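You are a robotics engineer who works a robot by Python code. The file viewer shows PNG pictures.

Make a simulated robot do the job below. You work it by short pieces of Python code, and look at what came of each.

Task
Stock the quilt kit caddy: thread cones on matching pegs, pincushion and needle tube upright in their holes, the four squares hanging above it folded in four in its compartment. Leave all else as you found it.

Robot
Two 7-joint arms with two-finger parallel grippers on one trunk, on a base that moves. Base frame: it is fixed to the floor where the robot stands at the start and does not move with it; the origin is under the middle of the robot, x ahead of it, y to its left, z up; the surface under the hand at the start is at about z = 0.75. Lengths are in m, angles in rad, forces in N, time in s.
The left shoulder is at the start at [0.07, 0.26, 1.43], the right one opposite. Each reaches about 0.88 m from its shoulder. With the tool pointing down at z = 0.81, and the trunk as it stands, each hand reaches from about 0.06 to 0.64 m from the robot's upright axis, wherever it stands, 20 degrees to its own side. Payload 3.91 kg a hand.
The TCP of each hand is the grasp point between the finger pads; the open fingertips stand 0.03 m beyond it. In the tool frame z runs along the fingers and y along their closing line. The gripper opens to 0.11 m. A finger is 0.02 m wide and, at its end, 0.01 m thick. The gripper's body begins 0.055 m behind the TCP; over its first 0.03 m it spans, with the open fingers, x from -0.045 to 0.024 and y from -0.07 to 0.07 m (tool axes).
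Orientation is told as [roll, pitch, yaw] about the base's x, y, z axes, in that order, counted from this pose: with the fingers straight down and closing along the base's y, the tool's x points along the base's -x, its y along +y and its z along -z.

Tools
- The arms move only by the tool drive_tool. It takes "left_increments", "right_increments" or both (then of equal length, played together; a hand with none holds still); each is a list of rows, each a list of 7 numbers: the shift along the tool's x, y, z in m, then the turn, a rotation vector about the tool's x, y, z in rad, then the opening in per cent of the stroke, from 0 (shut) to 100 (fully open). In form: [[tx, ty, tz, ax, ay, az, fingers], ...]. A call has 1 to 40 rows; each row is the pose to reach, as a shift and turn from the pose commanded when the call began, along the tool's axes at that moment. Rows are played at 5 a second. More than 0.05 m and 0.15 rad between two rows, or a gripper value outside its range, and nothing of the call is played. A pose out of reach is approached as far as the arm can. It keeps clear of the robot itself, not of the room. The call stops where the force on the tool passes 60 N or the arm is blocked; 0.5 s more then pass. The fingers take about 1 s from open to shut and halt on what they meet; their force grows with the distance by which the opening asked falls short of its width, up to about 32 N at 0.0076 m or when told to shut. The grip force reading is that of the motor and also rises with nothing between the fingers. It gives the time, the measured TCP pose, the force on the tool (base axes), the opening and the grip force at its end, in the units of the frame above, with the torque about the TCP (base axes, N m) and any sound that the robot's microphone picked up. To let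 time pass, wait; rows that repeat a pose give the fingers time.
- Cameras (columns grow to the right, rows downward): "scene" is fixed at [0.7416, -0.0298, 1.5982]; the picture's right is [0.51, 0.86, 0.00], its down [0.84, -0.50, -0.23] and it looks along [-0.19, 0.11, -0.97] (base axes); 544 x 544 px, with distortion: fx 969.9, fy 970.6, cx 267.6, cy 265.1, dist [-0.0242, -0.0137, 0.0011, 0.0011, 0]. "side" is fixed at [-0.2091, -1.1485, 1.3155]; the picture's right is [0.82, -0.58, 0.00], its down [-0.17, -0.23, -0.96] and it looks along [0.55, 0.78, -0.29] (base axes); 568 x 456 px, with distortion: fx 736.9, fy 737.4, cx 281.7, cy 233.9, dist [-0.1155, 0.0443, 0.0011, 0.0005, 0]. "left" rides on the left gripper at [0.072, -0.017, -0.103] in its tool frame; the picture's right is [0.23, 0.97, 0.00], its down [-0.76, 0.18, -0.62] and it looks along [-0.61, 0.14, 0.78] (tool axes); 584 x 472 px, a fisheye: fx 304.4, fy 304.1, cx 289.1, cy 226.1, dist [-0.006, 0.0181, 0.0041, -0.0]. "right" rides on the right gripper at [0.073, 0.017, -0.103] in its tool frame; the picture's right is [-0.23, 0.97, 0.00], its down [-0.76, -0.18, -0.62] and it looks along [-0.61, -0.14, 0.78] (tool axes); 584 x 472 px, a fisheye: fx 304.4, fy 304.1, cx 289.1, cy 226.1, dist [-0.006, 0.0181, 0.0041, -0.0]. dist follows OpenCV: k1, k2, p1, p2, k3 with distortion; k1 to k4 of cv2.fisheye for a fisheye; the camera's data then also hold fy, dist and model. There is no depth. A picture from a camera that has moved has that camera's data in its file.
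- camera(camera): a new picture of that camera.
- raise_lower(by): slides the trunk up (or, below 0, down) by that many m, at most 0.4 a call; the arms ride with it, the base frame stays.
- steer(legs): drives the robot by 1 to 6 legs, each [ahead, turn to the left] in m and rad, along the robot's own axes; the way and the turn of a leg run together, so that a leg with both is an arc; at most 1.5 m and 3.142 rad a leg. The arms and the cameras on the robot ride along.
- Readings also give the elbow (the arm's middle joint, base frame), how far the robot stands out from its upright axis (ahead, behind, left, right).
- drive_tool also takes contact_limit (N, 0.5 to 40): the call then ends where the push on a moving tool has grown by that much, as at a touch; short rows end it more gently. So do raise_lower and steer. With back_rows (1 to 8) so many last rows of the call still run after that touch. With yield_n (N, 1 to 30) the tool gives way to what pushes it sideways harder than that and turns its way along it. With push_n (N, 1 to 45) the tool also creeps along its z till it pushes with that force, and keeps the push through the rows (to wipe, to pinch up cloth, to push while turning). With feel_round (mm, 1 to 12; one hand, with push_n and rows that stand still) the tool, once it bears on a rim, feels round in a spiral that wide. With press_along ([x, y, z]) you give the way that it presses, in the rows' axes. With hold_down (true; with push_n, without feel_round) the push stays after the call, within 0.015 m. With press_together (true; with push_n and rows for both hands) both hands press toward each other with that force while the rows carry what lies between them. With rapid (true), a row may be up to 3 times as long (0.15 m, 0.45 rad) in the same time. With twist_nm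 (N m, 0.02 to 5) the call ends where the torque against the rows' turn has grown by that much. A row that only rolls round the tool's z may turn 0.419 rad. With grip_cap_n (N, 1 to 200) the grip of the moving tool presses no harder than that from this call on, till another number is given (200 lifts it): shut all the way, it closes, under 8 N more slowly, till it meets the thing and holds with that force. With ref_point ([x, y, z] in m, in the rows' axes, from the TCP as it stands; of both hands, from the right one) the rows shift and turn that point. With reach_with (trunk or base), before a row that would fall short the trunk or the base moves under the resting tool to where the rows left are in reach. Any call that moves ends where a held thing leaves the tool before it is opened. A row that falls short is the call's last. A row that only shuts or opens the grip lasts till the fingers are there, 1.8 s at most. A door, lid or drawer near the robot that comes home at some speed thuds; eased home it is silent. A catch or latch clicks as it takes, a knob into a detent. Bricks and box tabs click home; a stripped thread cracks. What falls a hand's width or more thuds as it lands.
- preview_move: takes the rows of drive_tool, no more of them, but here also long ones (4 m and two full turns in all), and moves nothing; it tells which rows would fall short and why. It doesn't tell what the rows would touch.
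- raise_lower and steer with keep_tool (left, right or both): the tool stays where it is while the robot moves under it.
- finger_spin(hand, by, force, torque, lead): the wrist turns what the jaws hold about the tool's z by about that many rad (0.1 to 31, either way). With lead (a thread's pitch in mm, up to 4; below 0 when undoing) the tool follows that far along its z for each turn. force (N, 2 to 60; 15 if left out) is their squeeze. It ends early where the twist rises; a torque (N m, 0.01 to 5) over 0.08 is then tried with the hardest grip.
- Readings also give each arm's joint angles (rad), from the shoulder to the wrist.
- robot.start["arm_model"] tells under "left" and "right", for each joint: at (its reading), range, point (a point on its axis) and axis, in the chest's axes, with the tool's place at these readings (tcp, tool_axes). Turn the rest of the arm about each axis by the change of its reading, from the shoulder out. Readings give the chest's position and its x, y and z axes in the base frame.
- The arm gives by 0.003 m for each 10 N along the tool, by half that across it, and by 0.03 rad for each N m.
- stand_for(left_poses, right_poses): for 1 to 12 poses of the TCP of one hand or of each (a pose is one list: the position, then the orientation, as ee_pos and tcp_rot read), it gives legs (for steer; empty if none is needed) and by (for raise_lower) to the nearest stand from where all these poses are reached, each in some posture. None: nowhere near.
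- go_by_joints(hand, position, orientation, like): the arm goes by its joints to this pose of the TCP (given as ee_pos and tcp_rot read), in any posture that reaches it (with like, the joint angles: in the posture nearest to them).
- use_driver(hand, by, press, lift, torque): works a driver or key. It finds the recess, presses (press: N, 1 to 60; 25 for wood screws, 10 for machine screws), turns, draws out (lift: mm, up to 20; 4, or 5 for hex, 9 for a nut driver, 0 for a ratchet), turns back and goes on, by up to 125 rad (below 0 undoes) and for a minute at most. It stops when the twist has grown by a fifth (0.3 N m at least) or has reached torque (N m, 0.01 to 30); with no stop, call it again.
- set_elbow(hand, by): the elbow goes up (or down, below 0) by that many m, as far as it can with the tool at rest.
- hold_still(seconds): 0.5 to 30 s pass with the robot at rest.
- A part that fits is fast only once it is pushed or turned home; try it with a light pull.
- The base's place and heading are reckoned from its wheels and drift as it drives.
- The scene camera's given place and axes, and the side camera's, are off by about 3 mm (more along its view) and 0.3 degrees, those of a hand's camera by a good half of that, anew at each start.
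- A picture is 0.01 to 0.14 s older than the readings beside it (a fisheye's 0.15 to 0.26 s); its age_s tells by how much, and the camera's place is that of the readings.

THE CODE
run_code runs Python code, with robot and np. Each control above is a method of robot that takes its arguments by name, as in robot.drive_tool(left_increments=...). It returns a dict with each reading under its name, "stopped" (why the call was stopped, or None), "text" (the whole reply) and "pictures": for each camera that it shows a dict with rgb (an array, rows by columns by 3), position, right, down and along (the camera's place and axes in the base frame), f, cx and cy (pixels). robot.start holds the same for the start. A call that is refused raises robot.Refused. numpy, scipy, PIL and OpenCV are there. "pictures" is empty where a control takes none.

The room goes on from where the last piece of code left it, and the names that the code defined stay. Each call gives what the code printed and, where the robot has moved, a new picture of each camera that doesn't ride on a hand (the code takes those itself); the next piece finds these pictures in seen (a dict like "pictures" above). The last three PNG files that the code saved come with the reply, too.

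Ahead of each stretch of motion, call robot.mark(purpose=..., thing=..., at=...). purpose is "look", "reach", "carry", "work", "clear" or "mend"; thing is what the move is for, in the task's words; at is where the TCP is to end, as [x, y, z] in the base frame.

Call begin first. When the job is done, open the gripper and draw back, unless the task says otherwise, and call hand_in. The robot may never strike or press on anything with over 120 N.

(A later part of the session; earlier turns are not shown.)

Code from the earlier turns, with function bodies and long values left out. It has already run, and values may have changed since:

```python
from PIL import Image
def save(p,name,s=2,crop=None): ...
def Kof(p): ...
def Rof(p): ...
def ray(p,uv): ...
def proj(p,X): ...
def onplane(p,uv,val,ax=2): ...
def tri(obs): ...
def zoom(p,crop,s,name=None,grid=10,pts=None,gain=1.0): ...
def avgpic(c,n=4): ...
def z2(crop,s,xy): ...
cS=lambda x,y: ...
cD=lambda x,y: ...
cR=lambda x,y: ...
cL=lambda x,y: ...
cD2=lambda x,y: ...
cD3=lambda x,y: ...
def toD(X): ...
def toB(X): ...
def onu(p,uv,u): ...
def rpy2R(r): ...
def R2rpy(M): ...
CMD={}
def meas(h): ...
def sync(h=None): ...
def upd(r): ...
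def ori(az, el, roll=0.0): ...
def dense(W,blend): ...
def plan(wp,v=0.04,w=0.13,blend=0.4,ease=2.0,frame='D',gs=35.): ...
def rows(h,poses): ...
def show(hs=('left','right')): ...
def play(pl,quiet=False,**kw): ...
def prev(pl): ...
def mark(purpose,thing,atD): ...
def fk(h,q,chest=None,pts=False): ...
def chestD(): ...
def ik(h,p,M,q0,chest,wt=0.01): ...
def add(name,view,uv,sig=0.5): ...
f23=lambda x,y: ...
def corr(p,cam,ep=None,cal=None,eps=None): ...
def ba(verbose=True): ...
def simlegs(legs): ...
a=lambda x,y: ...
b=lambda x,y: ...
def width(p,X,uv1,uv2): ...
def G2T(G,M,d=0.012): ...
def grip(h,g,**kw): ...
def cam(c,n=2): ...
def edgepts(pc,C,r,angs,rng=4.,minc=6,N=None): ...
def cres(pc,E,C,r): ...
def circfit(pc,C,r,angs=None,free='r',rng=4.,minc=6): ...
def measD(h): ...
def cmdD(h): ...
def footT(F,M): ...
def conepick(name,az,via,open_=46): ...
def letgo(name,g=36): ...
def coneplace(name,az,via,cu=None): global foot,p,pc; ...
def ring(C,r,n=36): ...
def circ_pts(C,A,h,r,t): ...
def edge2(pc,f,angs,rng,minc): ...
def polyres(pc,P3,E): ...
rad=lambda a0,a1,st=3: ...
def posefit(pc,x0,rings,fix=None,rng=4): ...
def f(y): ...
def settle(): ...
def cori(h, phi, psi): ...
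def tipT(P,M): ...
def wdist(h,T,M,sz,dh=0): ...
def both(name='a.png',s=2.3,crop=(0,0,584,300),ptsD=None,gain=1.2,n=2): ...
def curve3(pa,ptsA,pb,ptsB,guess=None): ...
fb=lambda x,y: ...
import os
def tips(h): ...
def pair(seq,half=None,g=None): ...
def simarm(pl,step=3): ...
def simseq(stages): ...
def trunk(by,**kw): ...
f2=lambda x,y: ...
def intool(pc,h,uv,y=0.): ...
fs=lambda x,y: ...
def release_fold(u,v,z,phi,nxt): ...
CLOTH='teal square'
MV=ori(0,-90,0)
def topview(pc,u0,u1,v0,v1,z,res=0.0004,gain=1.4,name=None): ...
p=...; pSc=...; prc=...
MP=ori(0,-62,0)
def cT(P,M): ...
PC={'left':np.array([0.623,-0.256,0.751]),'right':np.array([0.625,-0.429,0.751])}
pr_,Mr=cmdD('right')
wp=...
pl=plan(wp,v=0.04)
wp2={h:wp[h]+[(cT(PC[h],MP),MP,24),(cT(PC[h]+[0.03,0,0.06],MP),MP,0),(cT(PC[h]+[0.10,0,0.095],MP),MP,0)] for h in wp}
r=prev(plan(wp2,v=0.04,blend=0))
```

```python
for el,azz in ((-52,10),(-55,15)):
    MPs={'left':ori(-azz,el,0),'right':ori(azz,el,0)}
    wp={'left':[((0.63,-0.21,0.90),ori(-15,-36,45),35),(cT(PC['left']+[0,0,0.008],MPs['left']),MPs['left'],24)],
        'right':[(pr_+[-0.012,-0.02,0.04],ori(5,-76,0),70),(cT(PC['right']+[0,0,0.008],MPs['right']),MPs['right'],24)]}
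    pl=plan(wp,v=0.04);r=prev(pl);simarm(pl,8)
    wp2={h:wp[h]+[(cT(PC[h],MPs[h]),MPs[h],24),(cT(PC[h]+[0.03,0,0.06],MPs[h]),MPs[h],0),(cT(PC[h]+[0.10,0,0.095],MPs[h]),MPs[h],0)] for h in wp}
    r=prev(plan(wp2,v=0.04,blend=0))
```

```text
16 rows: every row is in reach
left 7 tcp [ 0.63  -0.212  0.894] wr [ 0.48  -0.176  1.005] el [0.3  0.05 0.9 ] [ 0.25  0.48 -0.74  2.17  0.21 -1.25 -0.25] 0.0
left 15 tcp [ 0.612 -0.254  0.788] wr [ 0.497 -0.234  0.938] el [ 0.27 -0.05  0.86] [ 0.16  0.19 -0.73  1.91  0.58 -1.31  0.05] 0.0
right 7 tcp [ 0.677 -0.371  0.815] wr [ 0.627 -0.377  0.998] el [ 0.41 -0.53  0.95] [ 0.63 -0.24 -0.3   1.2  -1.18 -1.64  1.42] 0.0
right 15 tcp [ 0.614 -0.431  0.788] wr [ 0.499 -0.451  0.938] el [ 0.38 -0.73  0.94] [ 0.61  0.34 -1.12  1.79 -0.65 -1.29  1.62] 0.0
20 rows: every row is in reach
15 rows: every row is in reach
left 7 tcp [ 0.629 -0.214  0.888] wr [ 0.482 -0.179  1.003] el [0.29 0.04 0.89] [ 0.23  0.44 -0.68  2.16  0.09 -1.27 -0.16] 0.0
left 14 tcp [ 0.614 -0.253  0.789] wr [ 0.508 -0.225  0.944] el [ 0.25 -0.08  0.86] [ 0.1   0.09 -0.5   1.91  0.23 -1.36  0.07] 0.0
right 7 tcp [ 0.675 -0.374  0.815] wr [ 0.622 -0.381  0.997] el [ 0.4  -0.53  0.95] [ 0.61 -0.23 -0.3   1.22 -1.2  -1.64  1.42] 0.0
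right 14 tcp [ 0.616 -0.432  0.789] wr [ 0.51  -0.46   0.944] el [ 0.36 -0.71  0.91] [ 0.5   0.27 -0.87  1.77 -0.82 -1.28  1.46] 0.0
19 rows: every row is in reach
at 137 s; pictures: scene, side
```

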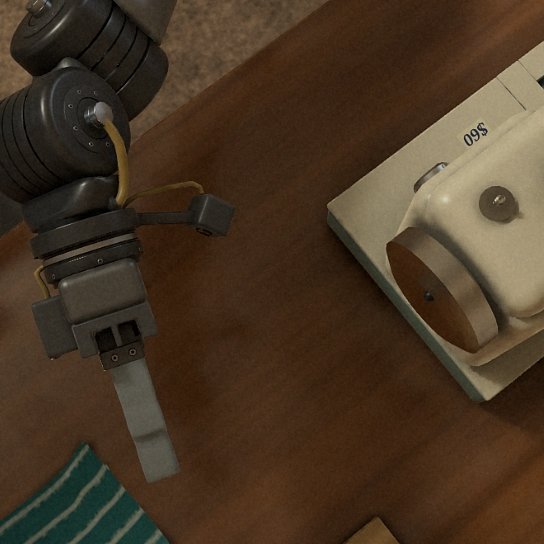

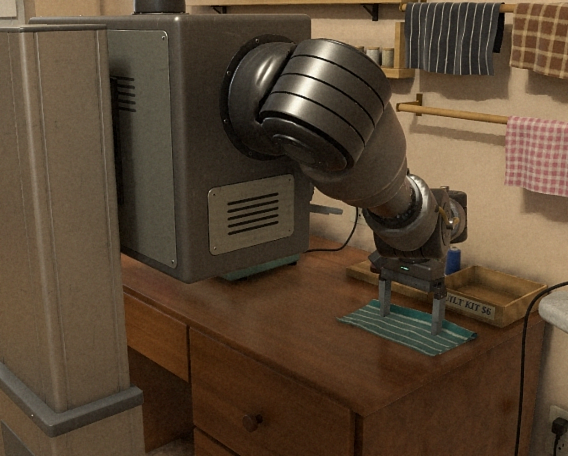

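```python
MPs={'left':ori(-12,-55,0),'right':ori(12,-55,0)}
PC={'left':np.array([0.626,-0.257,0.751]),'right':np.array([0.627,-0.428,0.751])}
wp={'left':[((0.63,-0.21,0.90),ori(-15,-36,45),35),(cT(PC['left']+[0,0,0.008],MPs['left']),MPs['left'],24)],
    'right':[(pr_+[-0.008,-0.012,0.045],ori(5,-76,0),70),(cT(PC['right']+[0,0,0.008],MPs['right']),MPs['right'],24)]}
pl=plan(wp,v=0.04,blend=0.3);r=prev(pl);assert 'every row' in r['text']
mark('mend',CLOTH,cT(PC['right'],MPs['right']));play(pl)
play(plan({h:[(cT(PC[h]+[0,0,-0.003],MPs[h]),MPs[h],24)] for h in PC},v=0.0015,ease=0),contact_limit=1.5)
V=both('a.png',crop=(170,70,430,230),s=4)
for h in PC: p,M=measD(h);print(h,p+0.03*M[:,2]+0.009*M[:,0])
```

```text
16 rows: every row is in reach
>> left joints allow a turn about the tool's z of: [5.934, -1.571] | right joints allow a turn about the tool's z of: [3.491, -6.109] | stops so far: 1
left tcpD [ 0.6161 -0.2552  0.7885] az/el [-11.8 -55.3] err [-0.2 -0.3 -0.2] F [ 0.1  -0.01  0.2 ] w 0.027 gf 0.0 elb [ 0.268 -0.062  0.862] q [ 0.15  0.16 -0.62  1.9   0.33 -1.38  0.15]
right tcpD [ 0.6181 -0.4302  0.7881] az/el [ 11.8 -54.8] err [ 0.8 -0.  -0.6] F [-0.03  0.51  0.1 ] w 0.0277 gf 0.0 elb [ 0.365 -0.705  0.921] q [ 0.53  0.27 -0.92  1.76 -0.8  -1.3   1.54]
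t 140.1 chest [ 0.1045 -0.3562  1.2304] stopped None
>> left joints allow a turn about the tool's z of: [5.934, -1.396] | right joints allow a turn about the tool's z of: [3.491, -5.934] | stops so far: 1 | stopped in row 7 (right hand): the force on the tool changed by as much as was asked; the commanded pose now lies on the row's line, as far along as the tool got
left tcpD [ 0.6166 -0.2549  0.7824] az/el [-11.6 -55.2] err [0. 0. 0.] F [0.23 0.17 0.9 ] w 0.027 gf 0.1 elb [ 0.265 -0.064  0.861] q [ 0.14  0.15 -0.61  1.88  0.32 -1.36  0.15]
right tcpD [ 0.6182 -0.4297  0.7817] az/el [ 12.  -54.8] err [0. 0. 0.] F [-0.17  0.23  0.5 ] w 0.0232 gf 0.2 elb [ 0.368 -0.711  0.924] q [ 0.55  0.29 -0.98  1.74 -0.75 -1.28  1.53]
t 142.0 chest [ 0.1043 -0.3561  1.2304] stopped stopped in row 7 (right hand): the force on the tool changed by as much as was asked; the commanded pose now lies on the row's line, as far along as the tool got
left [ 0.6261 -0.2568  0.7526]
right [ 0.6279 -0.4276  0.752 ]
at 142 s; pictures: scene, side, a.png
```

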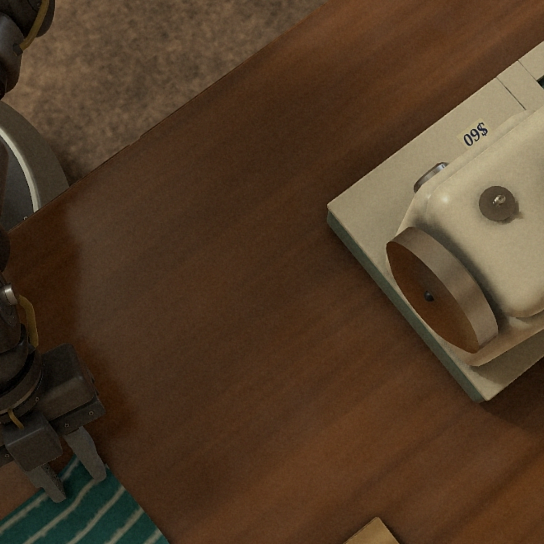

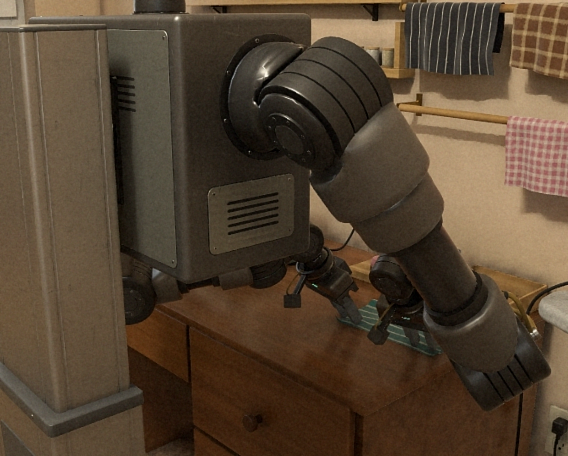

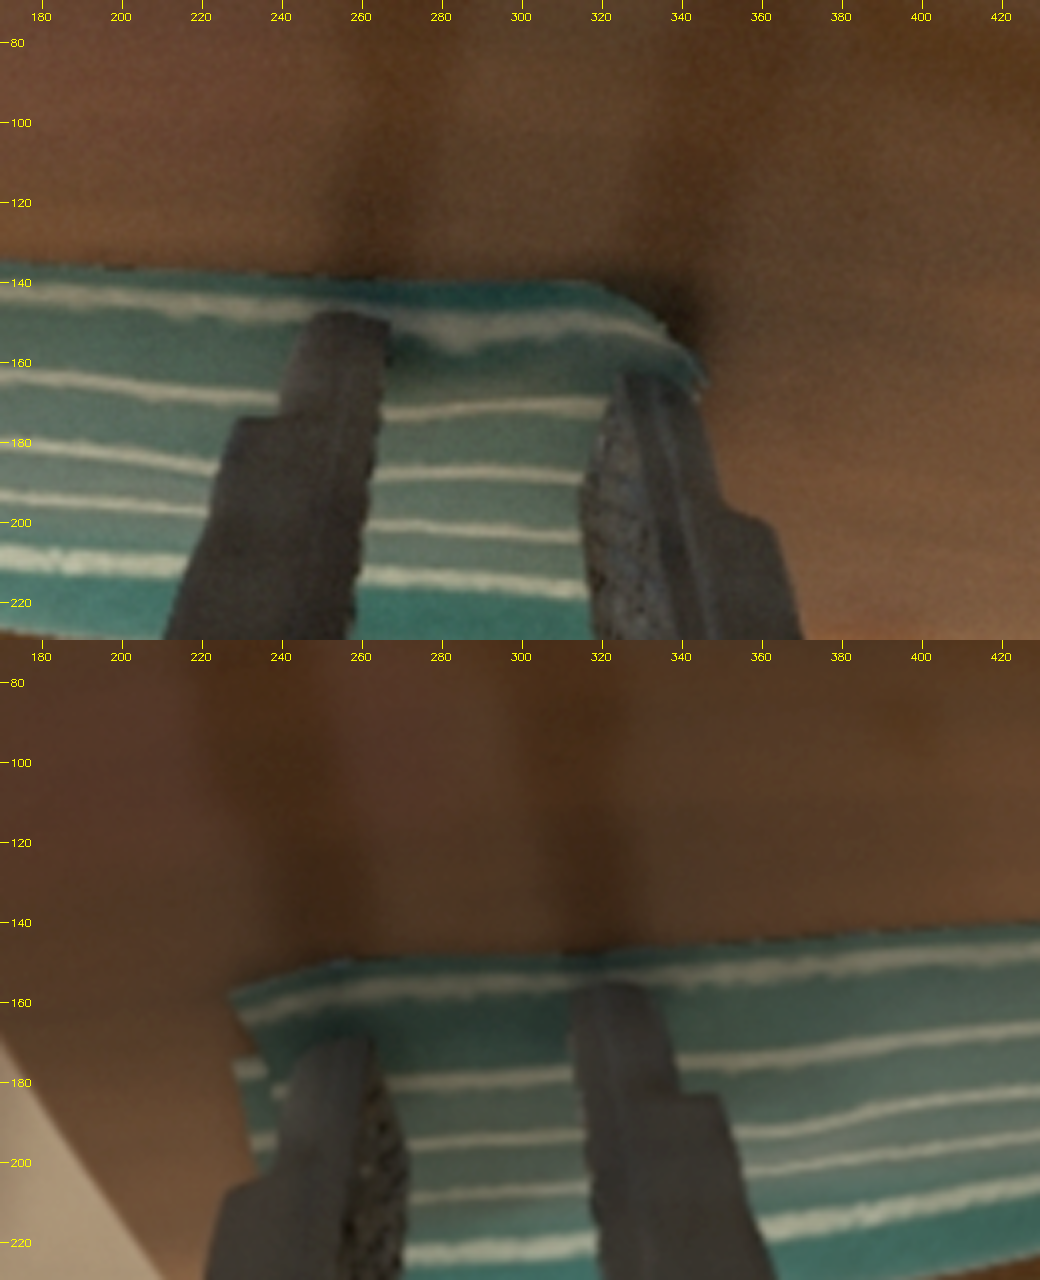

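```python
mark('mend',CLOTH,cmdD('right')[0])
pl={}
for h,s,g0 in(('left',-1,24),('right',1,21)):
    p,M=CMD[h];d=toB([0,s*0.010,0])
    pl[h]=[(p,M,g0)]*3+[(p+d*t,M,g0*(1-t)) for t in(0.2,0.4,0.6,0.8,1.0)]+[(p+d,M,0)]*2
play(pl,push_n=4)
V=both('a.png',crop=(170,70,430,230),s=3.4)
play(plan({h:[(cmdD(h)[0]+[0.012,0,0.03],MPs[h],0)] for h in PC},v=0.015))
V=both('b.png',crop=(170,40,430,200),s=3.4)
Image.fromarray(np.hstack([np.array(Image.open('a.png')),np.array(Image.open('b.png'))])).save('c.png');os.remove('a.png');os.remove('b.png')
```

```text
>> left joints allow a turn about the tool's z of: [5.934, -1.396] | right joints allow a turn about the tool's z of: [3.316, -6.109] | stops so far: 1
left tcpD [ 0.6175 -0.2646  0.782 ] az/el [-11.6 -54.8] err [0. 0. 0.] F [-0.14  0.42  2.6 ] w 0.0023 gf 3.3 elb [ 0.274 -0.061  0.863] q [ 0.17  0.16 -0.67  1.87  0.36 -1.35  0.17]
right tcpD [ 0.6193 -0.4202  0.7815] az/el [ 12.  -54.3] err [0. 0. 0.] F [-0.79 -0.6   5.1 ] w 0.0015 gf 31.8 elb [ 0.374 -0.707  0.927] q [ 0.57  0.28 -1.02  1.73 -0.7  -1.28  1.52]
t 144.2 chest [ 0.1037 -0.3561  1.2305] stopped None
>> left joints allow a turn about the tool's z of: [6.109, -2.094] | right joints allow a turn about the tool's z of: [3.491, -6.109] | stops so far: 1
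left tcpD [ 0.6303 -0.2656  0.8098] az/el [-12.1 -55.1] err [ 0.9 -0.8 -2.2] F [-0.06  0.31  0.  ] w 0.0015 gf 32.3 elb [ 0.289 -0.07   0.867] q [ 0.21  0.14 -0.63  1.9   0.34 -1.44  0.15]
right tcpD [ 0.6321 -0.42    0.8099] az/el [ 12.6 -55.4] err [ 0.7  0.4 -1.6] F [-0.41 -0.04  0.2 ] w 0.0015 gf 32.2 elb [ 0.361 -0.669  0.91 ] q [ 0.49  0.16 -0.73  1.73 -0.96 -1.36  1.5 ]
t 145.9 chest [ 0.1047 -0.356   1.2304] stopped None
at 146 s; pictures: scene, side, c.png
```

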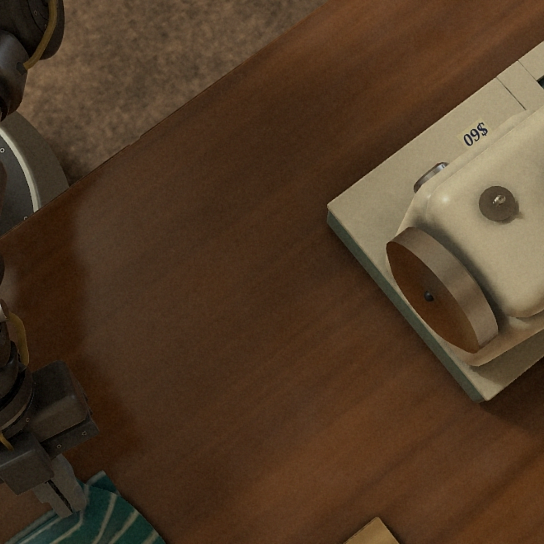

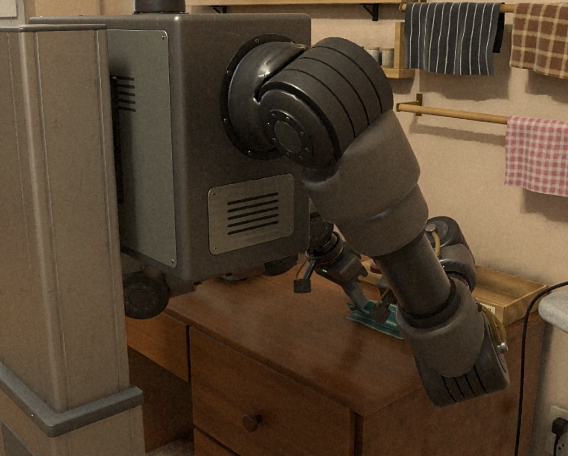

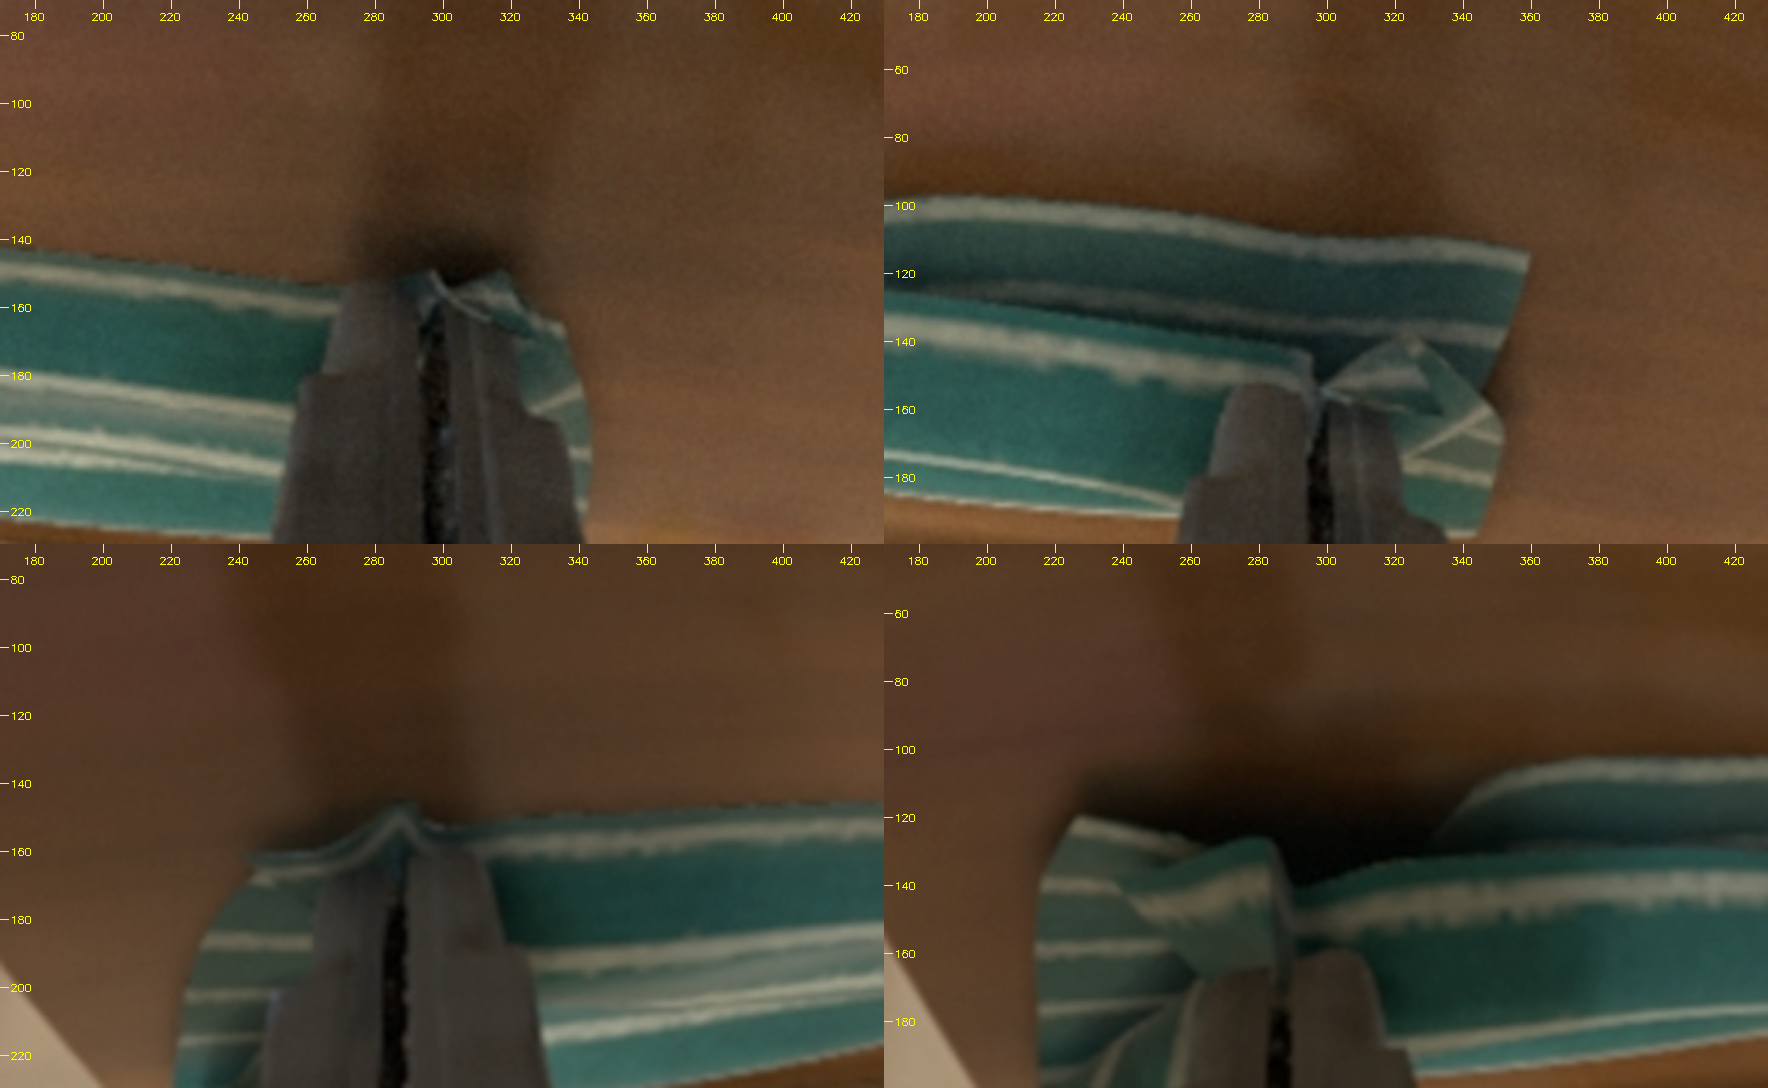

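```python
V=both('a.png',crop=(20,40,560,260),s=2.6,gain=1.7,n=4)
ps,psc=cam('side',4);pS,pSc=cam('scene',3)
Image.fromarray(np.hstack([zoom(ps,(320,270,440,360),8,gain=1.7),zoom(pS,(0,424,200,544),6,gain=1.8)])).save('b.png')
```

```text
at 146 s; pictures: a.png
```

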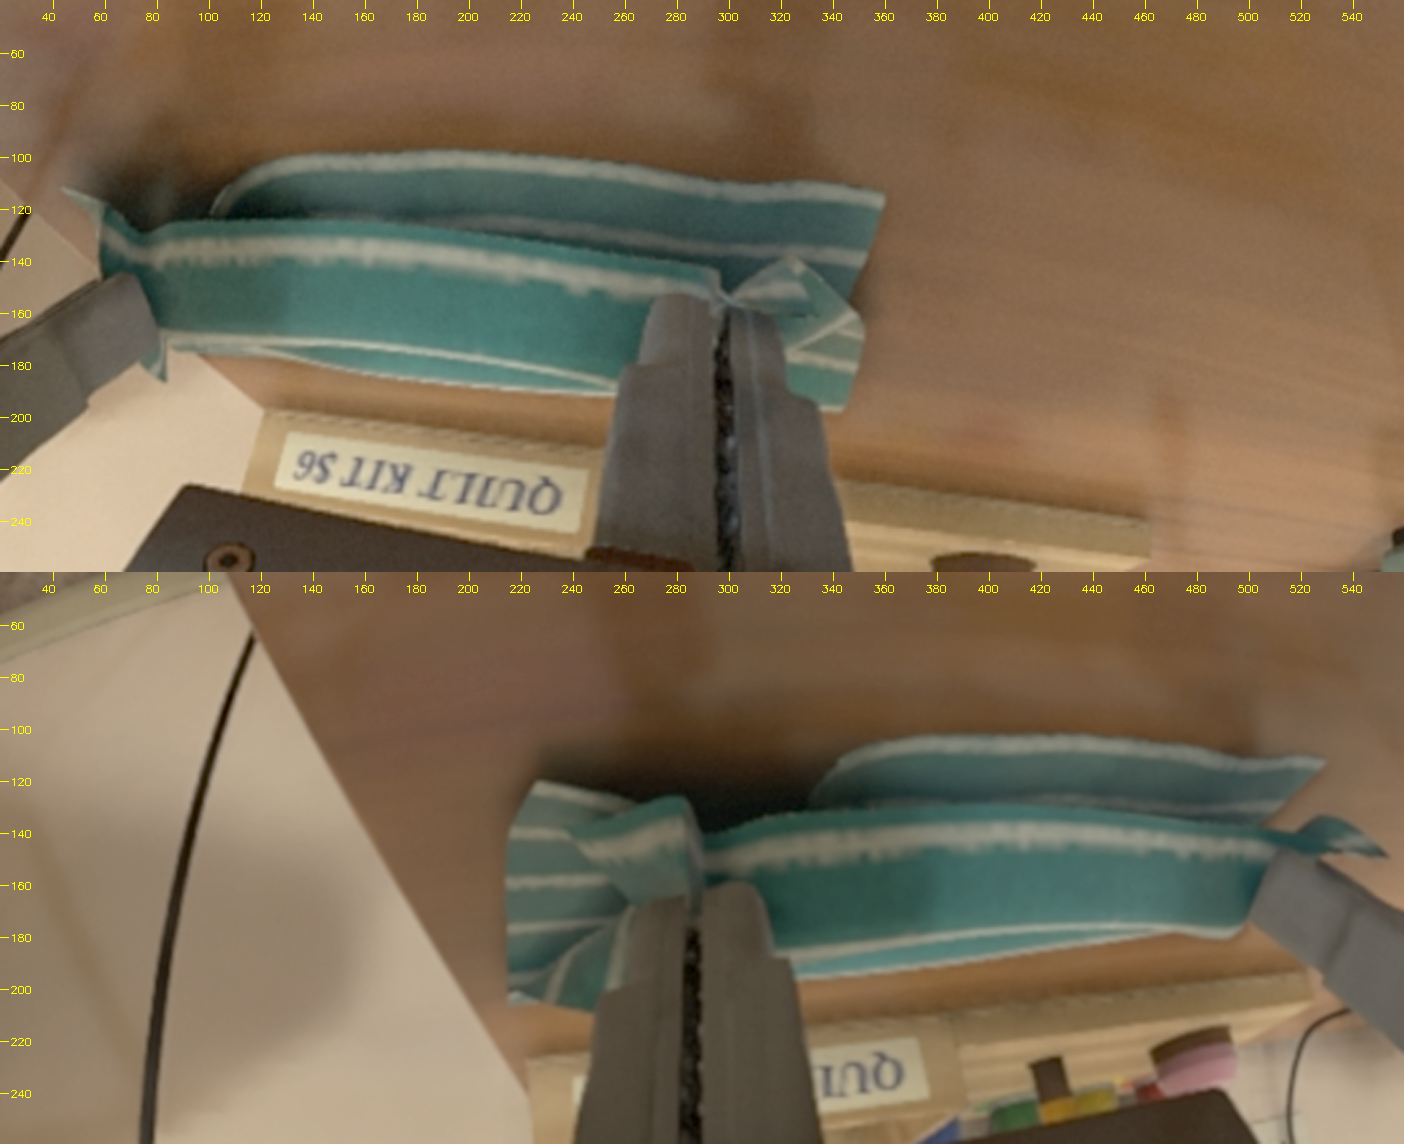

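```python
MR=MPs['right'];mark('mend',CLOTH,cT([0.627,-0.43,0.758],MR))
play(plan({'right':[(cT([0.6285,-0.418,0.7535],MR),MR,0)],'left':[(cT([0.630,-0.267,0.765],MPs['left']),MPs['left'],0)]},v=0.015),quiet=True)
p,M=CMD['right'];d=toB([0,-0.010,0])
play({'right':[(p+d*t,M,24*t) for t in(0.25,0.5,0.75,1.0,1.0)]+[(p+d+[0,0,0.010],M,24)]})
V=both('a.png',crop=(20,40,560,260),s=2.6,gain=1.7,n=4)
topview(V['right'],0.58,0.76,-0.50,-0.30,0.752,res=0.00025,name='b.png',gain=1.7)
```

```text
>> left joints allow a turn about the tool's z of: [6.109, -1.571] | right joints allow a turn about the tool's z of: [3.491, -6.109] | stops so far: 1
>> right joints allow a turn about the tool's z of: [3.491, -6.109] | stops so far: 1
right tcpD [ 0.6186 -0.4298  0.7913] az/el [ 12.4 -55.3] err [-0.3  0.2 -1.9] F [0.  0.  0.1] w 0.0258 gf 0.0 elb [ 0.361 -0.698  0.915] q [ 0.51  0.25 -0.86  1.76 -0.86 -1.31  1.54]
t 149.1 chest [ 0.1043 -0.3557  1.23  ] stopped None
at 149 s; pictures: scene, side, a.png, b.png
```

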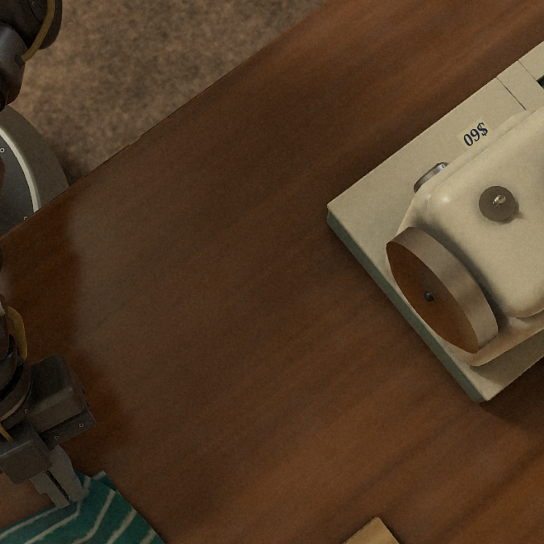

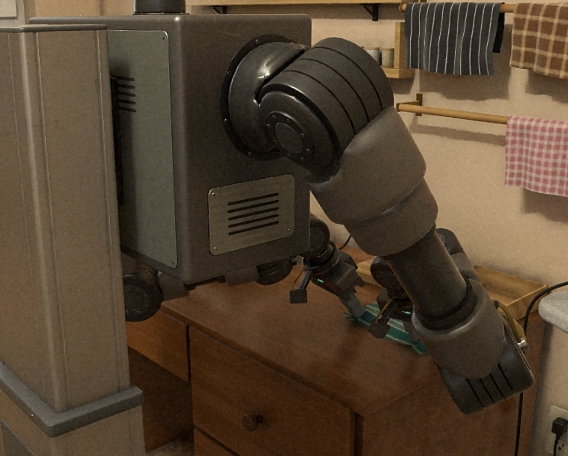

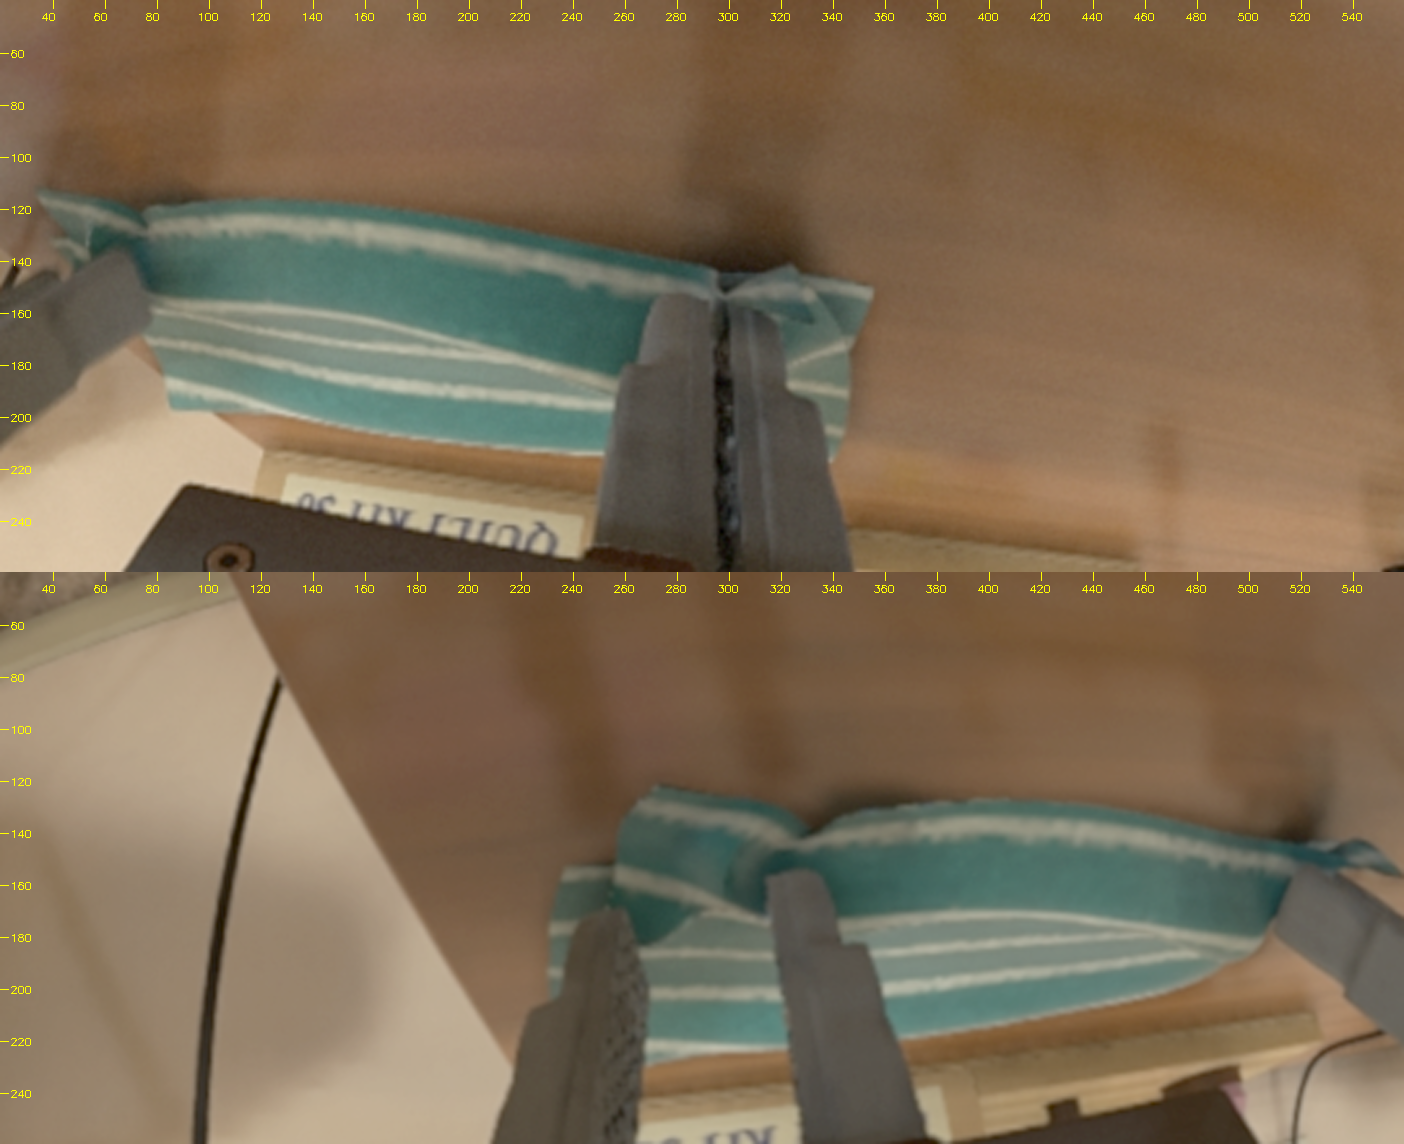

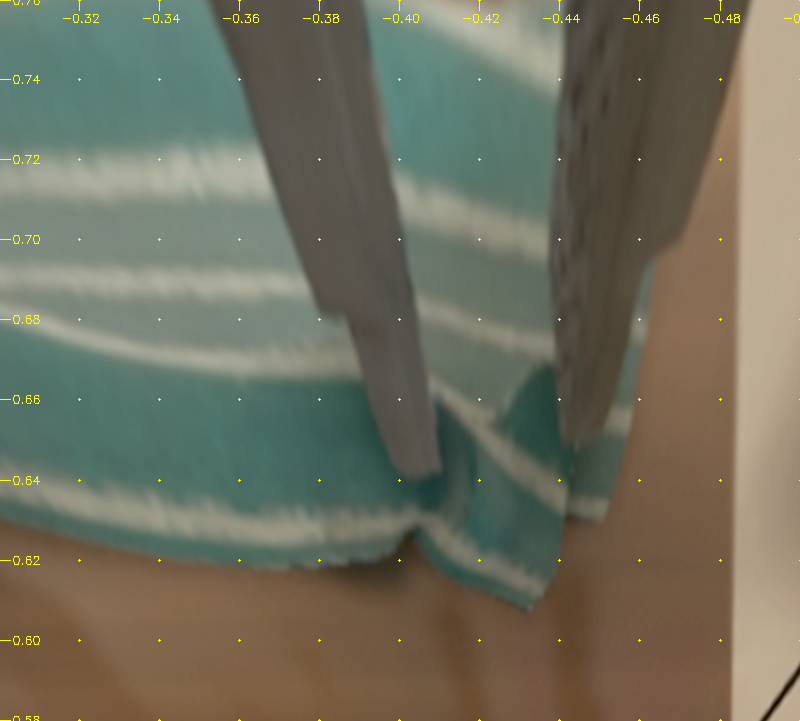

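```python
MR=ori(-3,-45,0);MPs['right']=MR;P=np.array([0.6185,-0.4225,0.751])
pl=plan({'right':[(cT(P+[0,0,0.012],MR),MR,16),(cT(P+[0,0,0.004],MR),MR,16)]},v=0.015);r=prev(pl);assert 'every row' in r['text']
mark('mend',CLOTH,cT(P,MR));play(pl,quiet=True)
play(plan({'right':[(cT(P+[0,0,-0.003],MR),MR,16)]},v=0.0015,ease=0),contact_limit=1.5)
pr,prc=cam('right');a1=zoom(pr,(190,90,390,220),4.5,gain=1.7)
p,M=CMD['right']
play({'right':[(p,M,16)]*2+[(p,M,0)]},push_n=3)
play(plan({'right':[(cT(P+[0.012,-0.004,0.028],MR),MR,0)],'left':[(cT([0.638,-0.267,0.779],MPs['left']),MPs['left'],0)]},v=0.015))
V=both('a.png',crop=(20,40,560,260),s=2.6,gain=1.7,n=4);Image.fromarray(a1).save('b.png')
```

```text
5 rows: every row is in reach
>> right joints allow a turn about the tool's z of: [3.316, -6.283] | stops so far: 1
>> right joints allow a turn about the tool's z of: [3.316, -6.283] | stops so far: 1 | stopped in row 3 (right hand): the force on the tool changed by as much as was asked; the commanded pose now lies on the row's line, as far along as the tool got
right tcpD [ 0.6041 -0.4214  0.7799] az/el [ -3.  -45.5] err [0. 0. 0.] F [-0.01 -0.1   0.8 ] w 0.0179 gf 0.1 elb [ 0.426 -0.715  0.973] q [ 0.8   0.31 -1.56  1.77 -0.29 -1.47  1.86]
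t 152.0 chest [ 0.1045 -0.356   1.23  ] stopped stopped in row 3 (right hand): the force on the tool changed by as much as was asked; the commanded pose now lies on the row's line, as far along as the tool got
>> right joints allow a turn about the tool's z of: [3.316, -6.283] | stops so far: 1
right tcpD [ 0.6048 -0.4211  0.7798] az/el [ -2.8 -45.3] err [0. 0. 0.] F [-0.68  0.19  2.8 ] w 0.0 gf 24.7 elb [ 0.427 -0.714  0.975] q [ 0.81  0.31 -1.57  1.77 -0.28 -1.46  1.86]
t 153.3 chest [ 0.1043 -0.356   1.23  ] stopped None
>> left joints allow a turn about the tool's z of: [6.109, -1.92] | right joints allow a turn about the tool's z of: [3.491, -6.283] | stops so far: 1
right tcpD [ 0.6161 -0.4256  0.8051] az/el [ -3.1 -45.1] err [ 0.5  0.2 -1.5] F [-0.06  0.31  0.1 ] w 0.0 gf 25.3 elb [ 0.419 -0.719  0.967] q [ 0.76  0.32 -1.43  1.81 -0.32 -1.5   1.77]
left tcpD [ 0.6288 -0.2649  0.8067] az/el [-12.1 -55.1] err [ 0.4  0.2 -2. ] F [-0.04  0.41  0.  ] w 0.0015 gf 32.3 elb [ 0.287 -0.069  0.866] q [ 0.2   0.14 -0.63  1.9   0.34 -1.43  0.16]
t 154.5 chest [ 0.1046 -0.356   1.23  ] stopped None
at 154 s; pictures: scene, side, a.png, b.png
```

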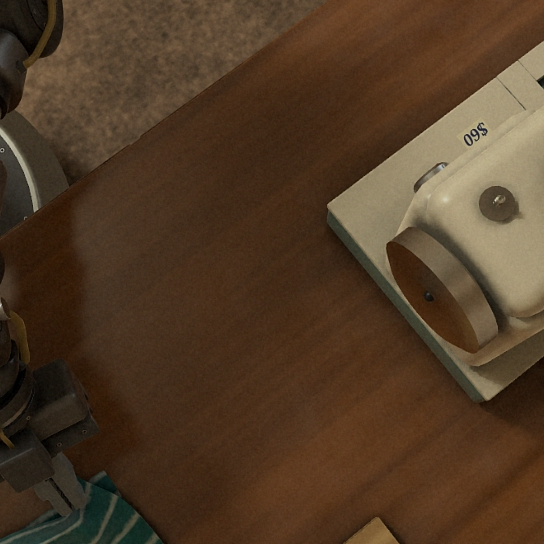

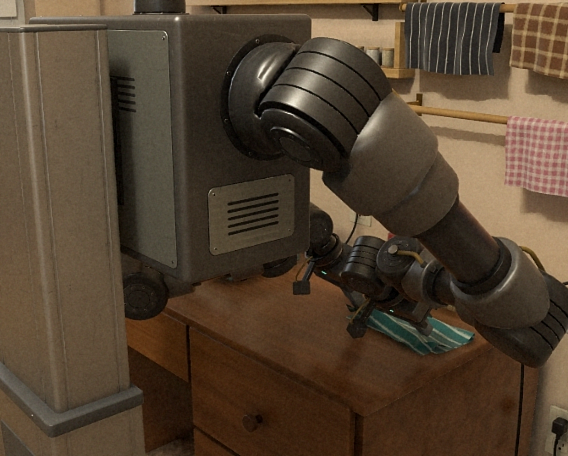

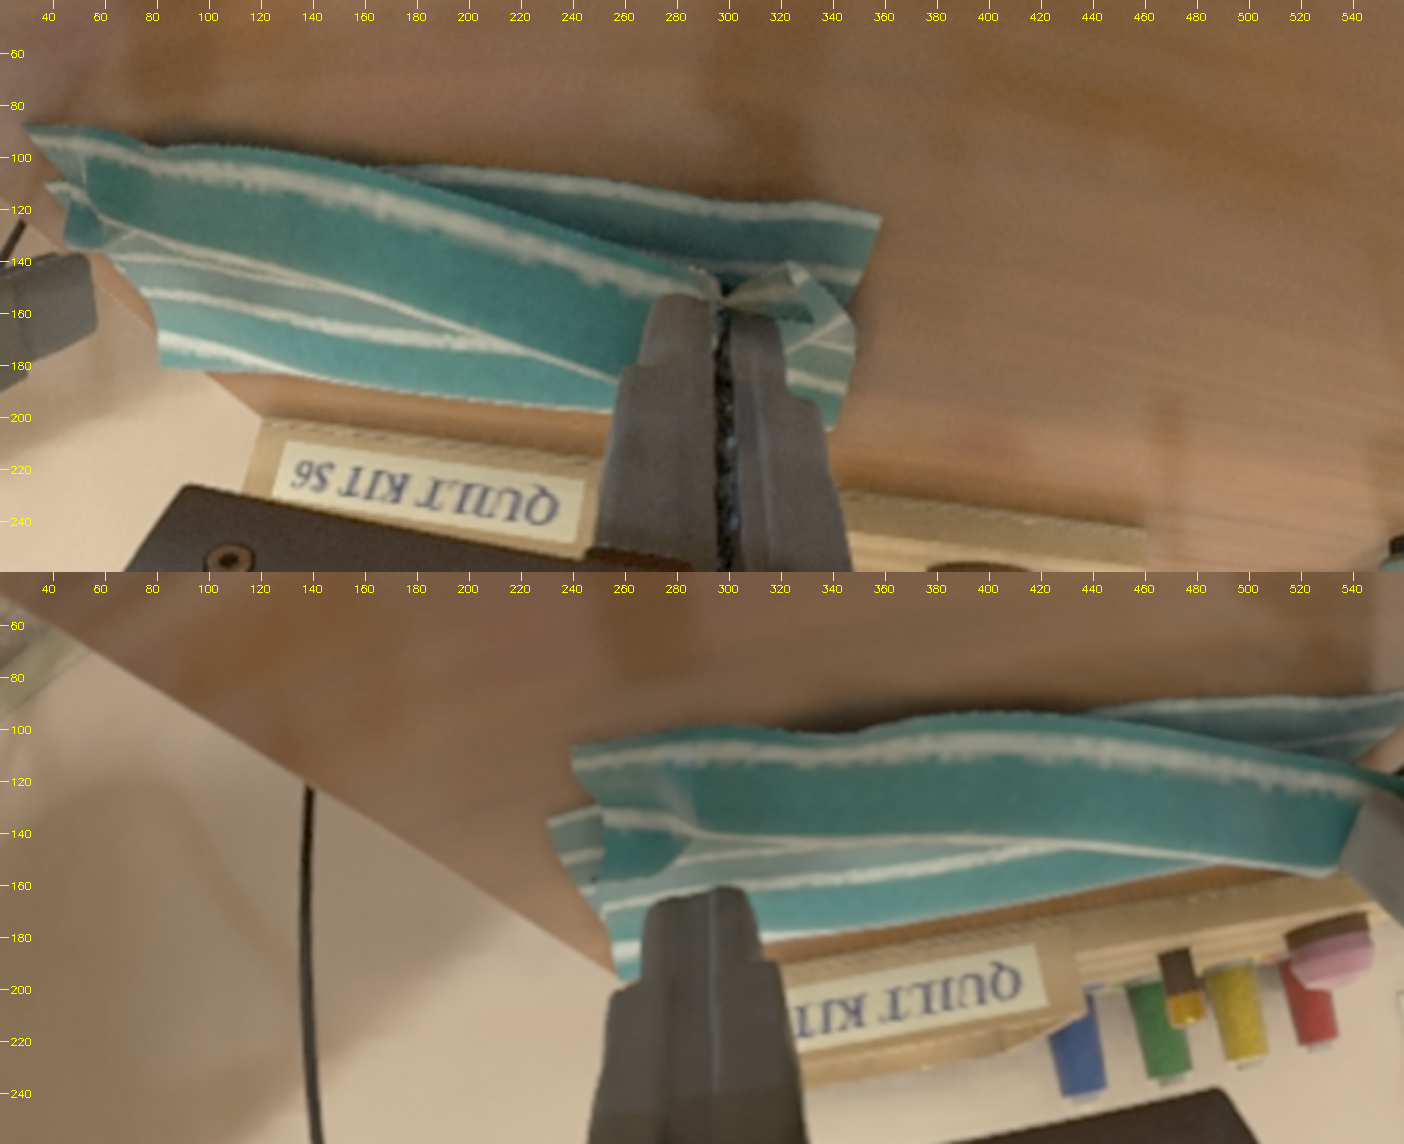

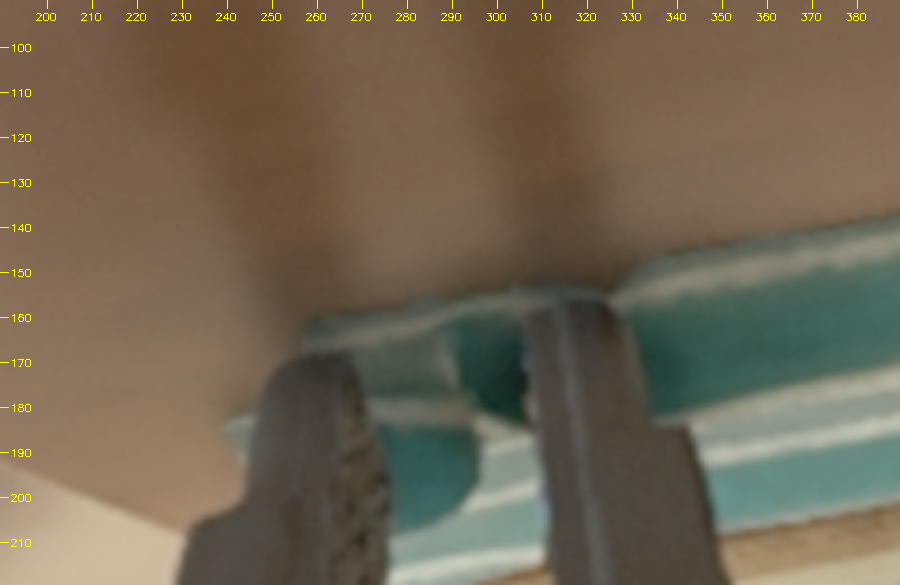

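```python
settle();V=both('a.png',crop=(20,40,560,260),s=2.6,gain=1.7,n=4);ps,psc=cam('side',4)
Image.fromarray(np.vstack([topview(c_,0.58,0.70,-0.49,-0.25,0.7515,res=0.00025,gain=1.7) for c_ in (V['right'],V['left'],psc)])).save('a.png')
```

```text
at 155 s; pictures: scene, side, a.png
```

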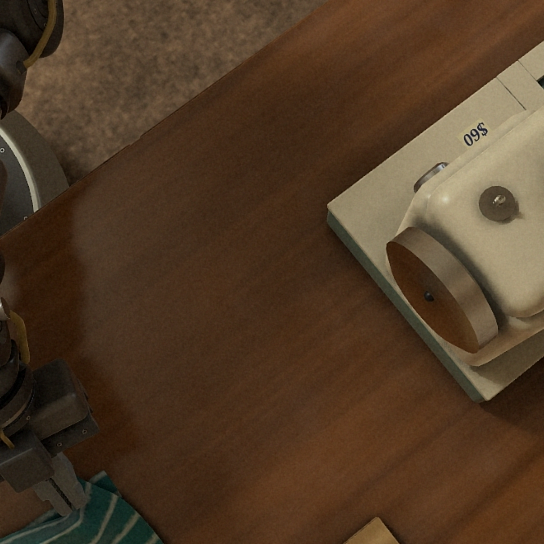

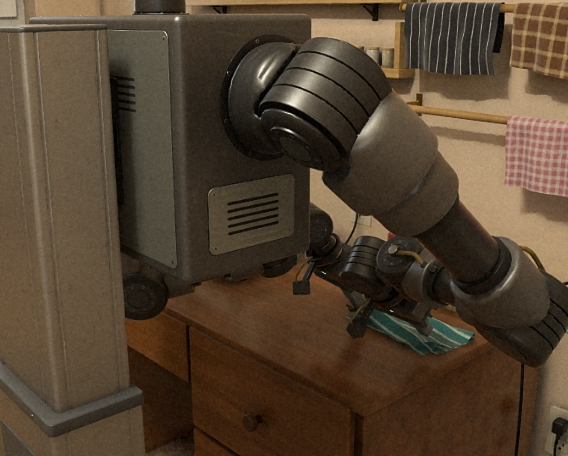

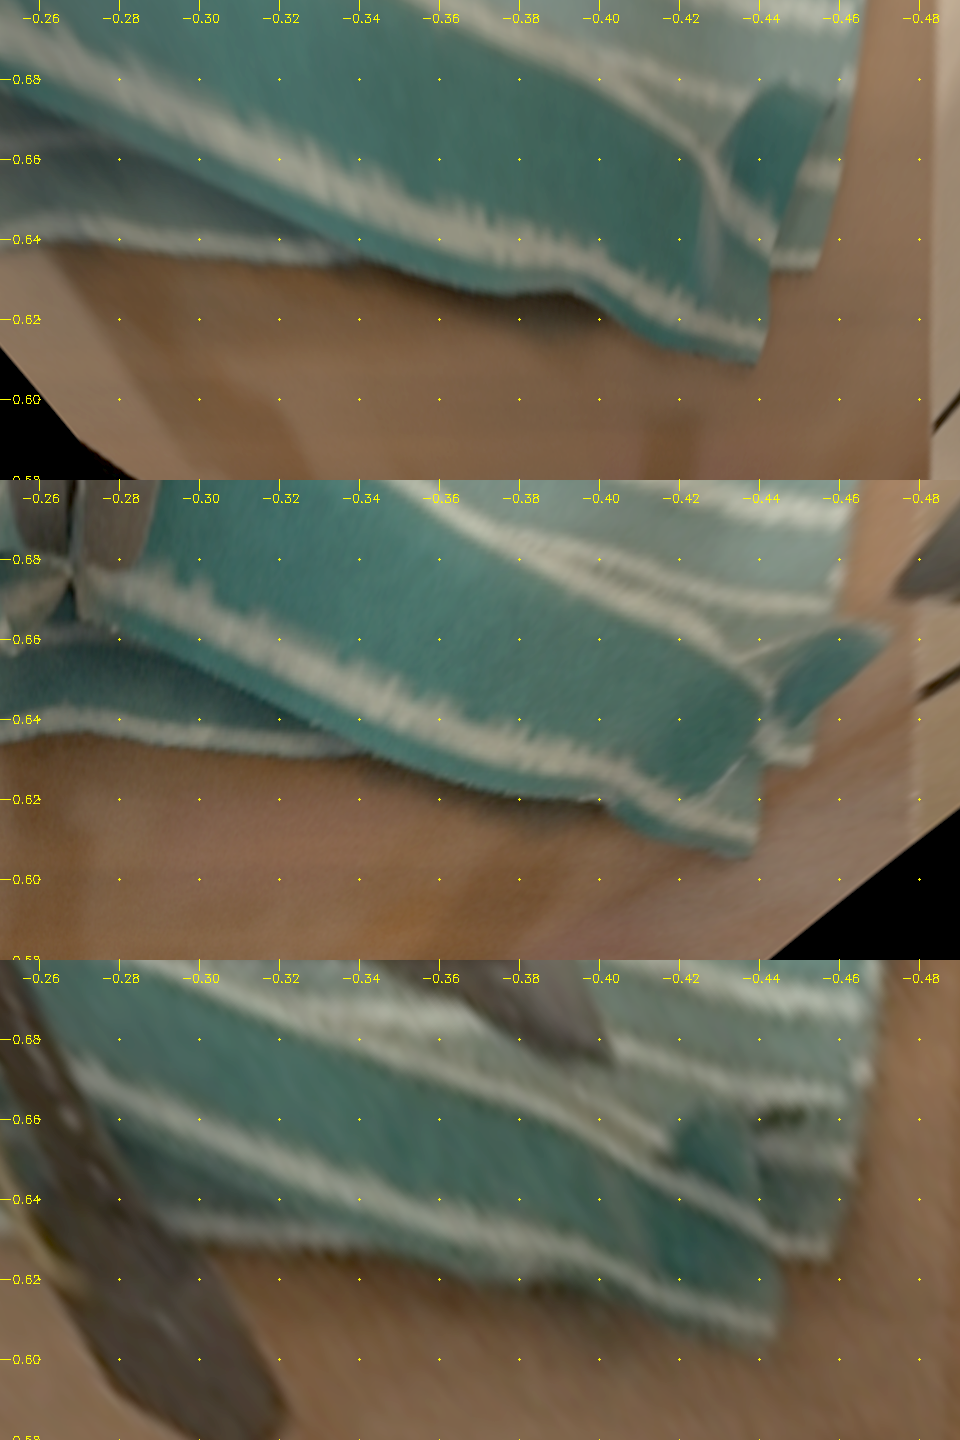

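```python
MR=ori(6,-60,0);MPs['right']=MR;P=np.array([0.6065,-0.4365,0.750])
pl=plan({'right':[(cT(P+[0,0,0.014],MR),MR,19),(cT(P+[0,0,0.004],MR),MR,19)]},v=0.015);r=prev(pl);assert 'every row' in r['text']
mark('mend',CLOTH,cT(P,MR));play(pl,quiet=True)
play(plan({'right':[(cT(P+[0,0,-0.003],MR),MR,19)]},v=0.0015,ease=0),contact_limit=1.5)
pr,prc=cam('right');a1=zoom(pr,(190,90,390,220),4.5,gain=1.7)
p,M=CMD['right']
play({'right':[(p,M,19)]*2+[(p,M,10),(p,M,0),(p,M,0)]},push_n=3)
pr,prc=cam('right');Image.fromarray(np.vstack([a1,zoom(pr,(190,90,390,220),4.5,gain=1.7)])).save('b.png')
```

```text
5 rows: every row is in reach
>> right joints allow a turn about the tool's z of: [3.665, -5.061] | stops so far: 1
>> right joints allow a turn about the tool's z of: [3.665, -6.283] | stops so far: 1 | stopped in row 4 (right hand): the force on the tool changed by as much as was asked; the commanded pose now lies on the row's line, as far along as the tool got
right tcpD [ 0.5996 -0.4381  0.7812] az/el [  5.9 -60.1] err [0. 0. 0.] F [-0.1   0.01  0.7 ] w 0.0209 gf 0.0 elb [ 0.305 -0.662  0.881] q [ 0.33  0.15 -0.67  1.79 -0.64 -1.48  1.19]
t 157.6 chest [ 0.1045 -0.356   1.23  ] stopped stopped in row 4 (right hand): the force on the tool changed by as much as was asked; the commanded pose now lies on the row's line, as far along as the tool got
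>> right joints allow a turn about the tool's z of: [3.665, -6.283] | stops so far: 1
right tcpD [ 0.5999 -0.4372  0.7812] az/el [  6.1 -60. ] err [0. 0. 0.] F [-1.12  0.66  3.  ] w 0.0015 gf 4.6 elb [ 0.307 -0.661  0.881] q [ 0.33  0.15 -0.67  1.79 -0.64 -1.48  1.19]
t 164.0 chest [ 0.1042 -0.3559  1.23  ] stopped None
at 164 s; pictures: scene, side, b.png
```

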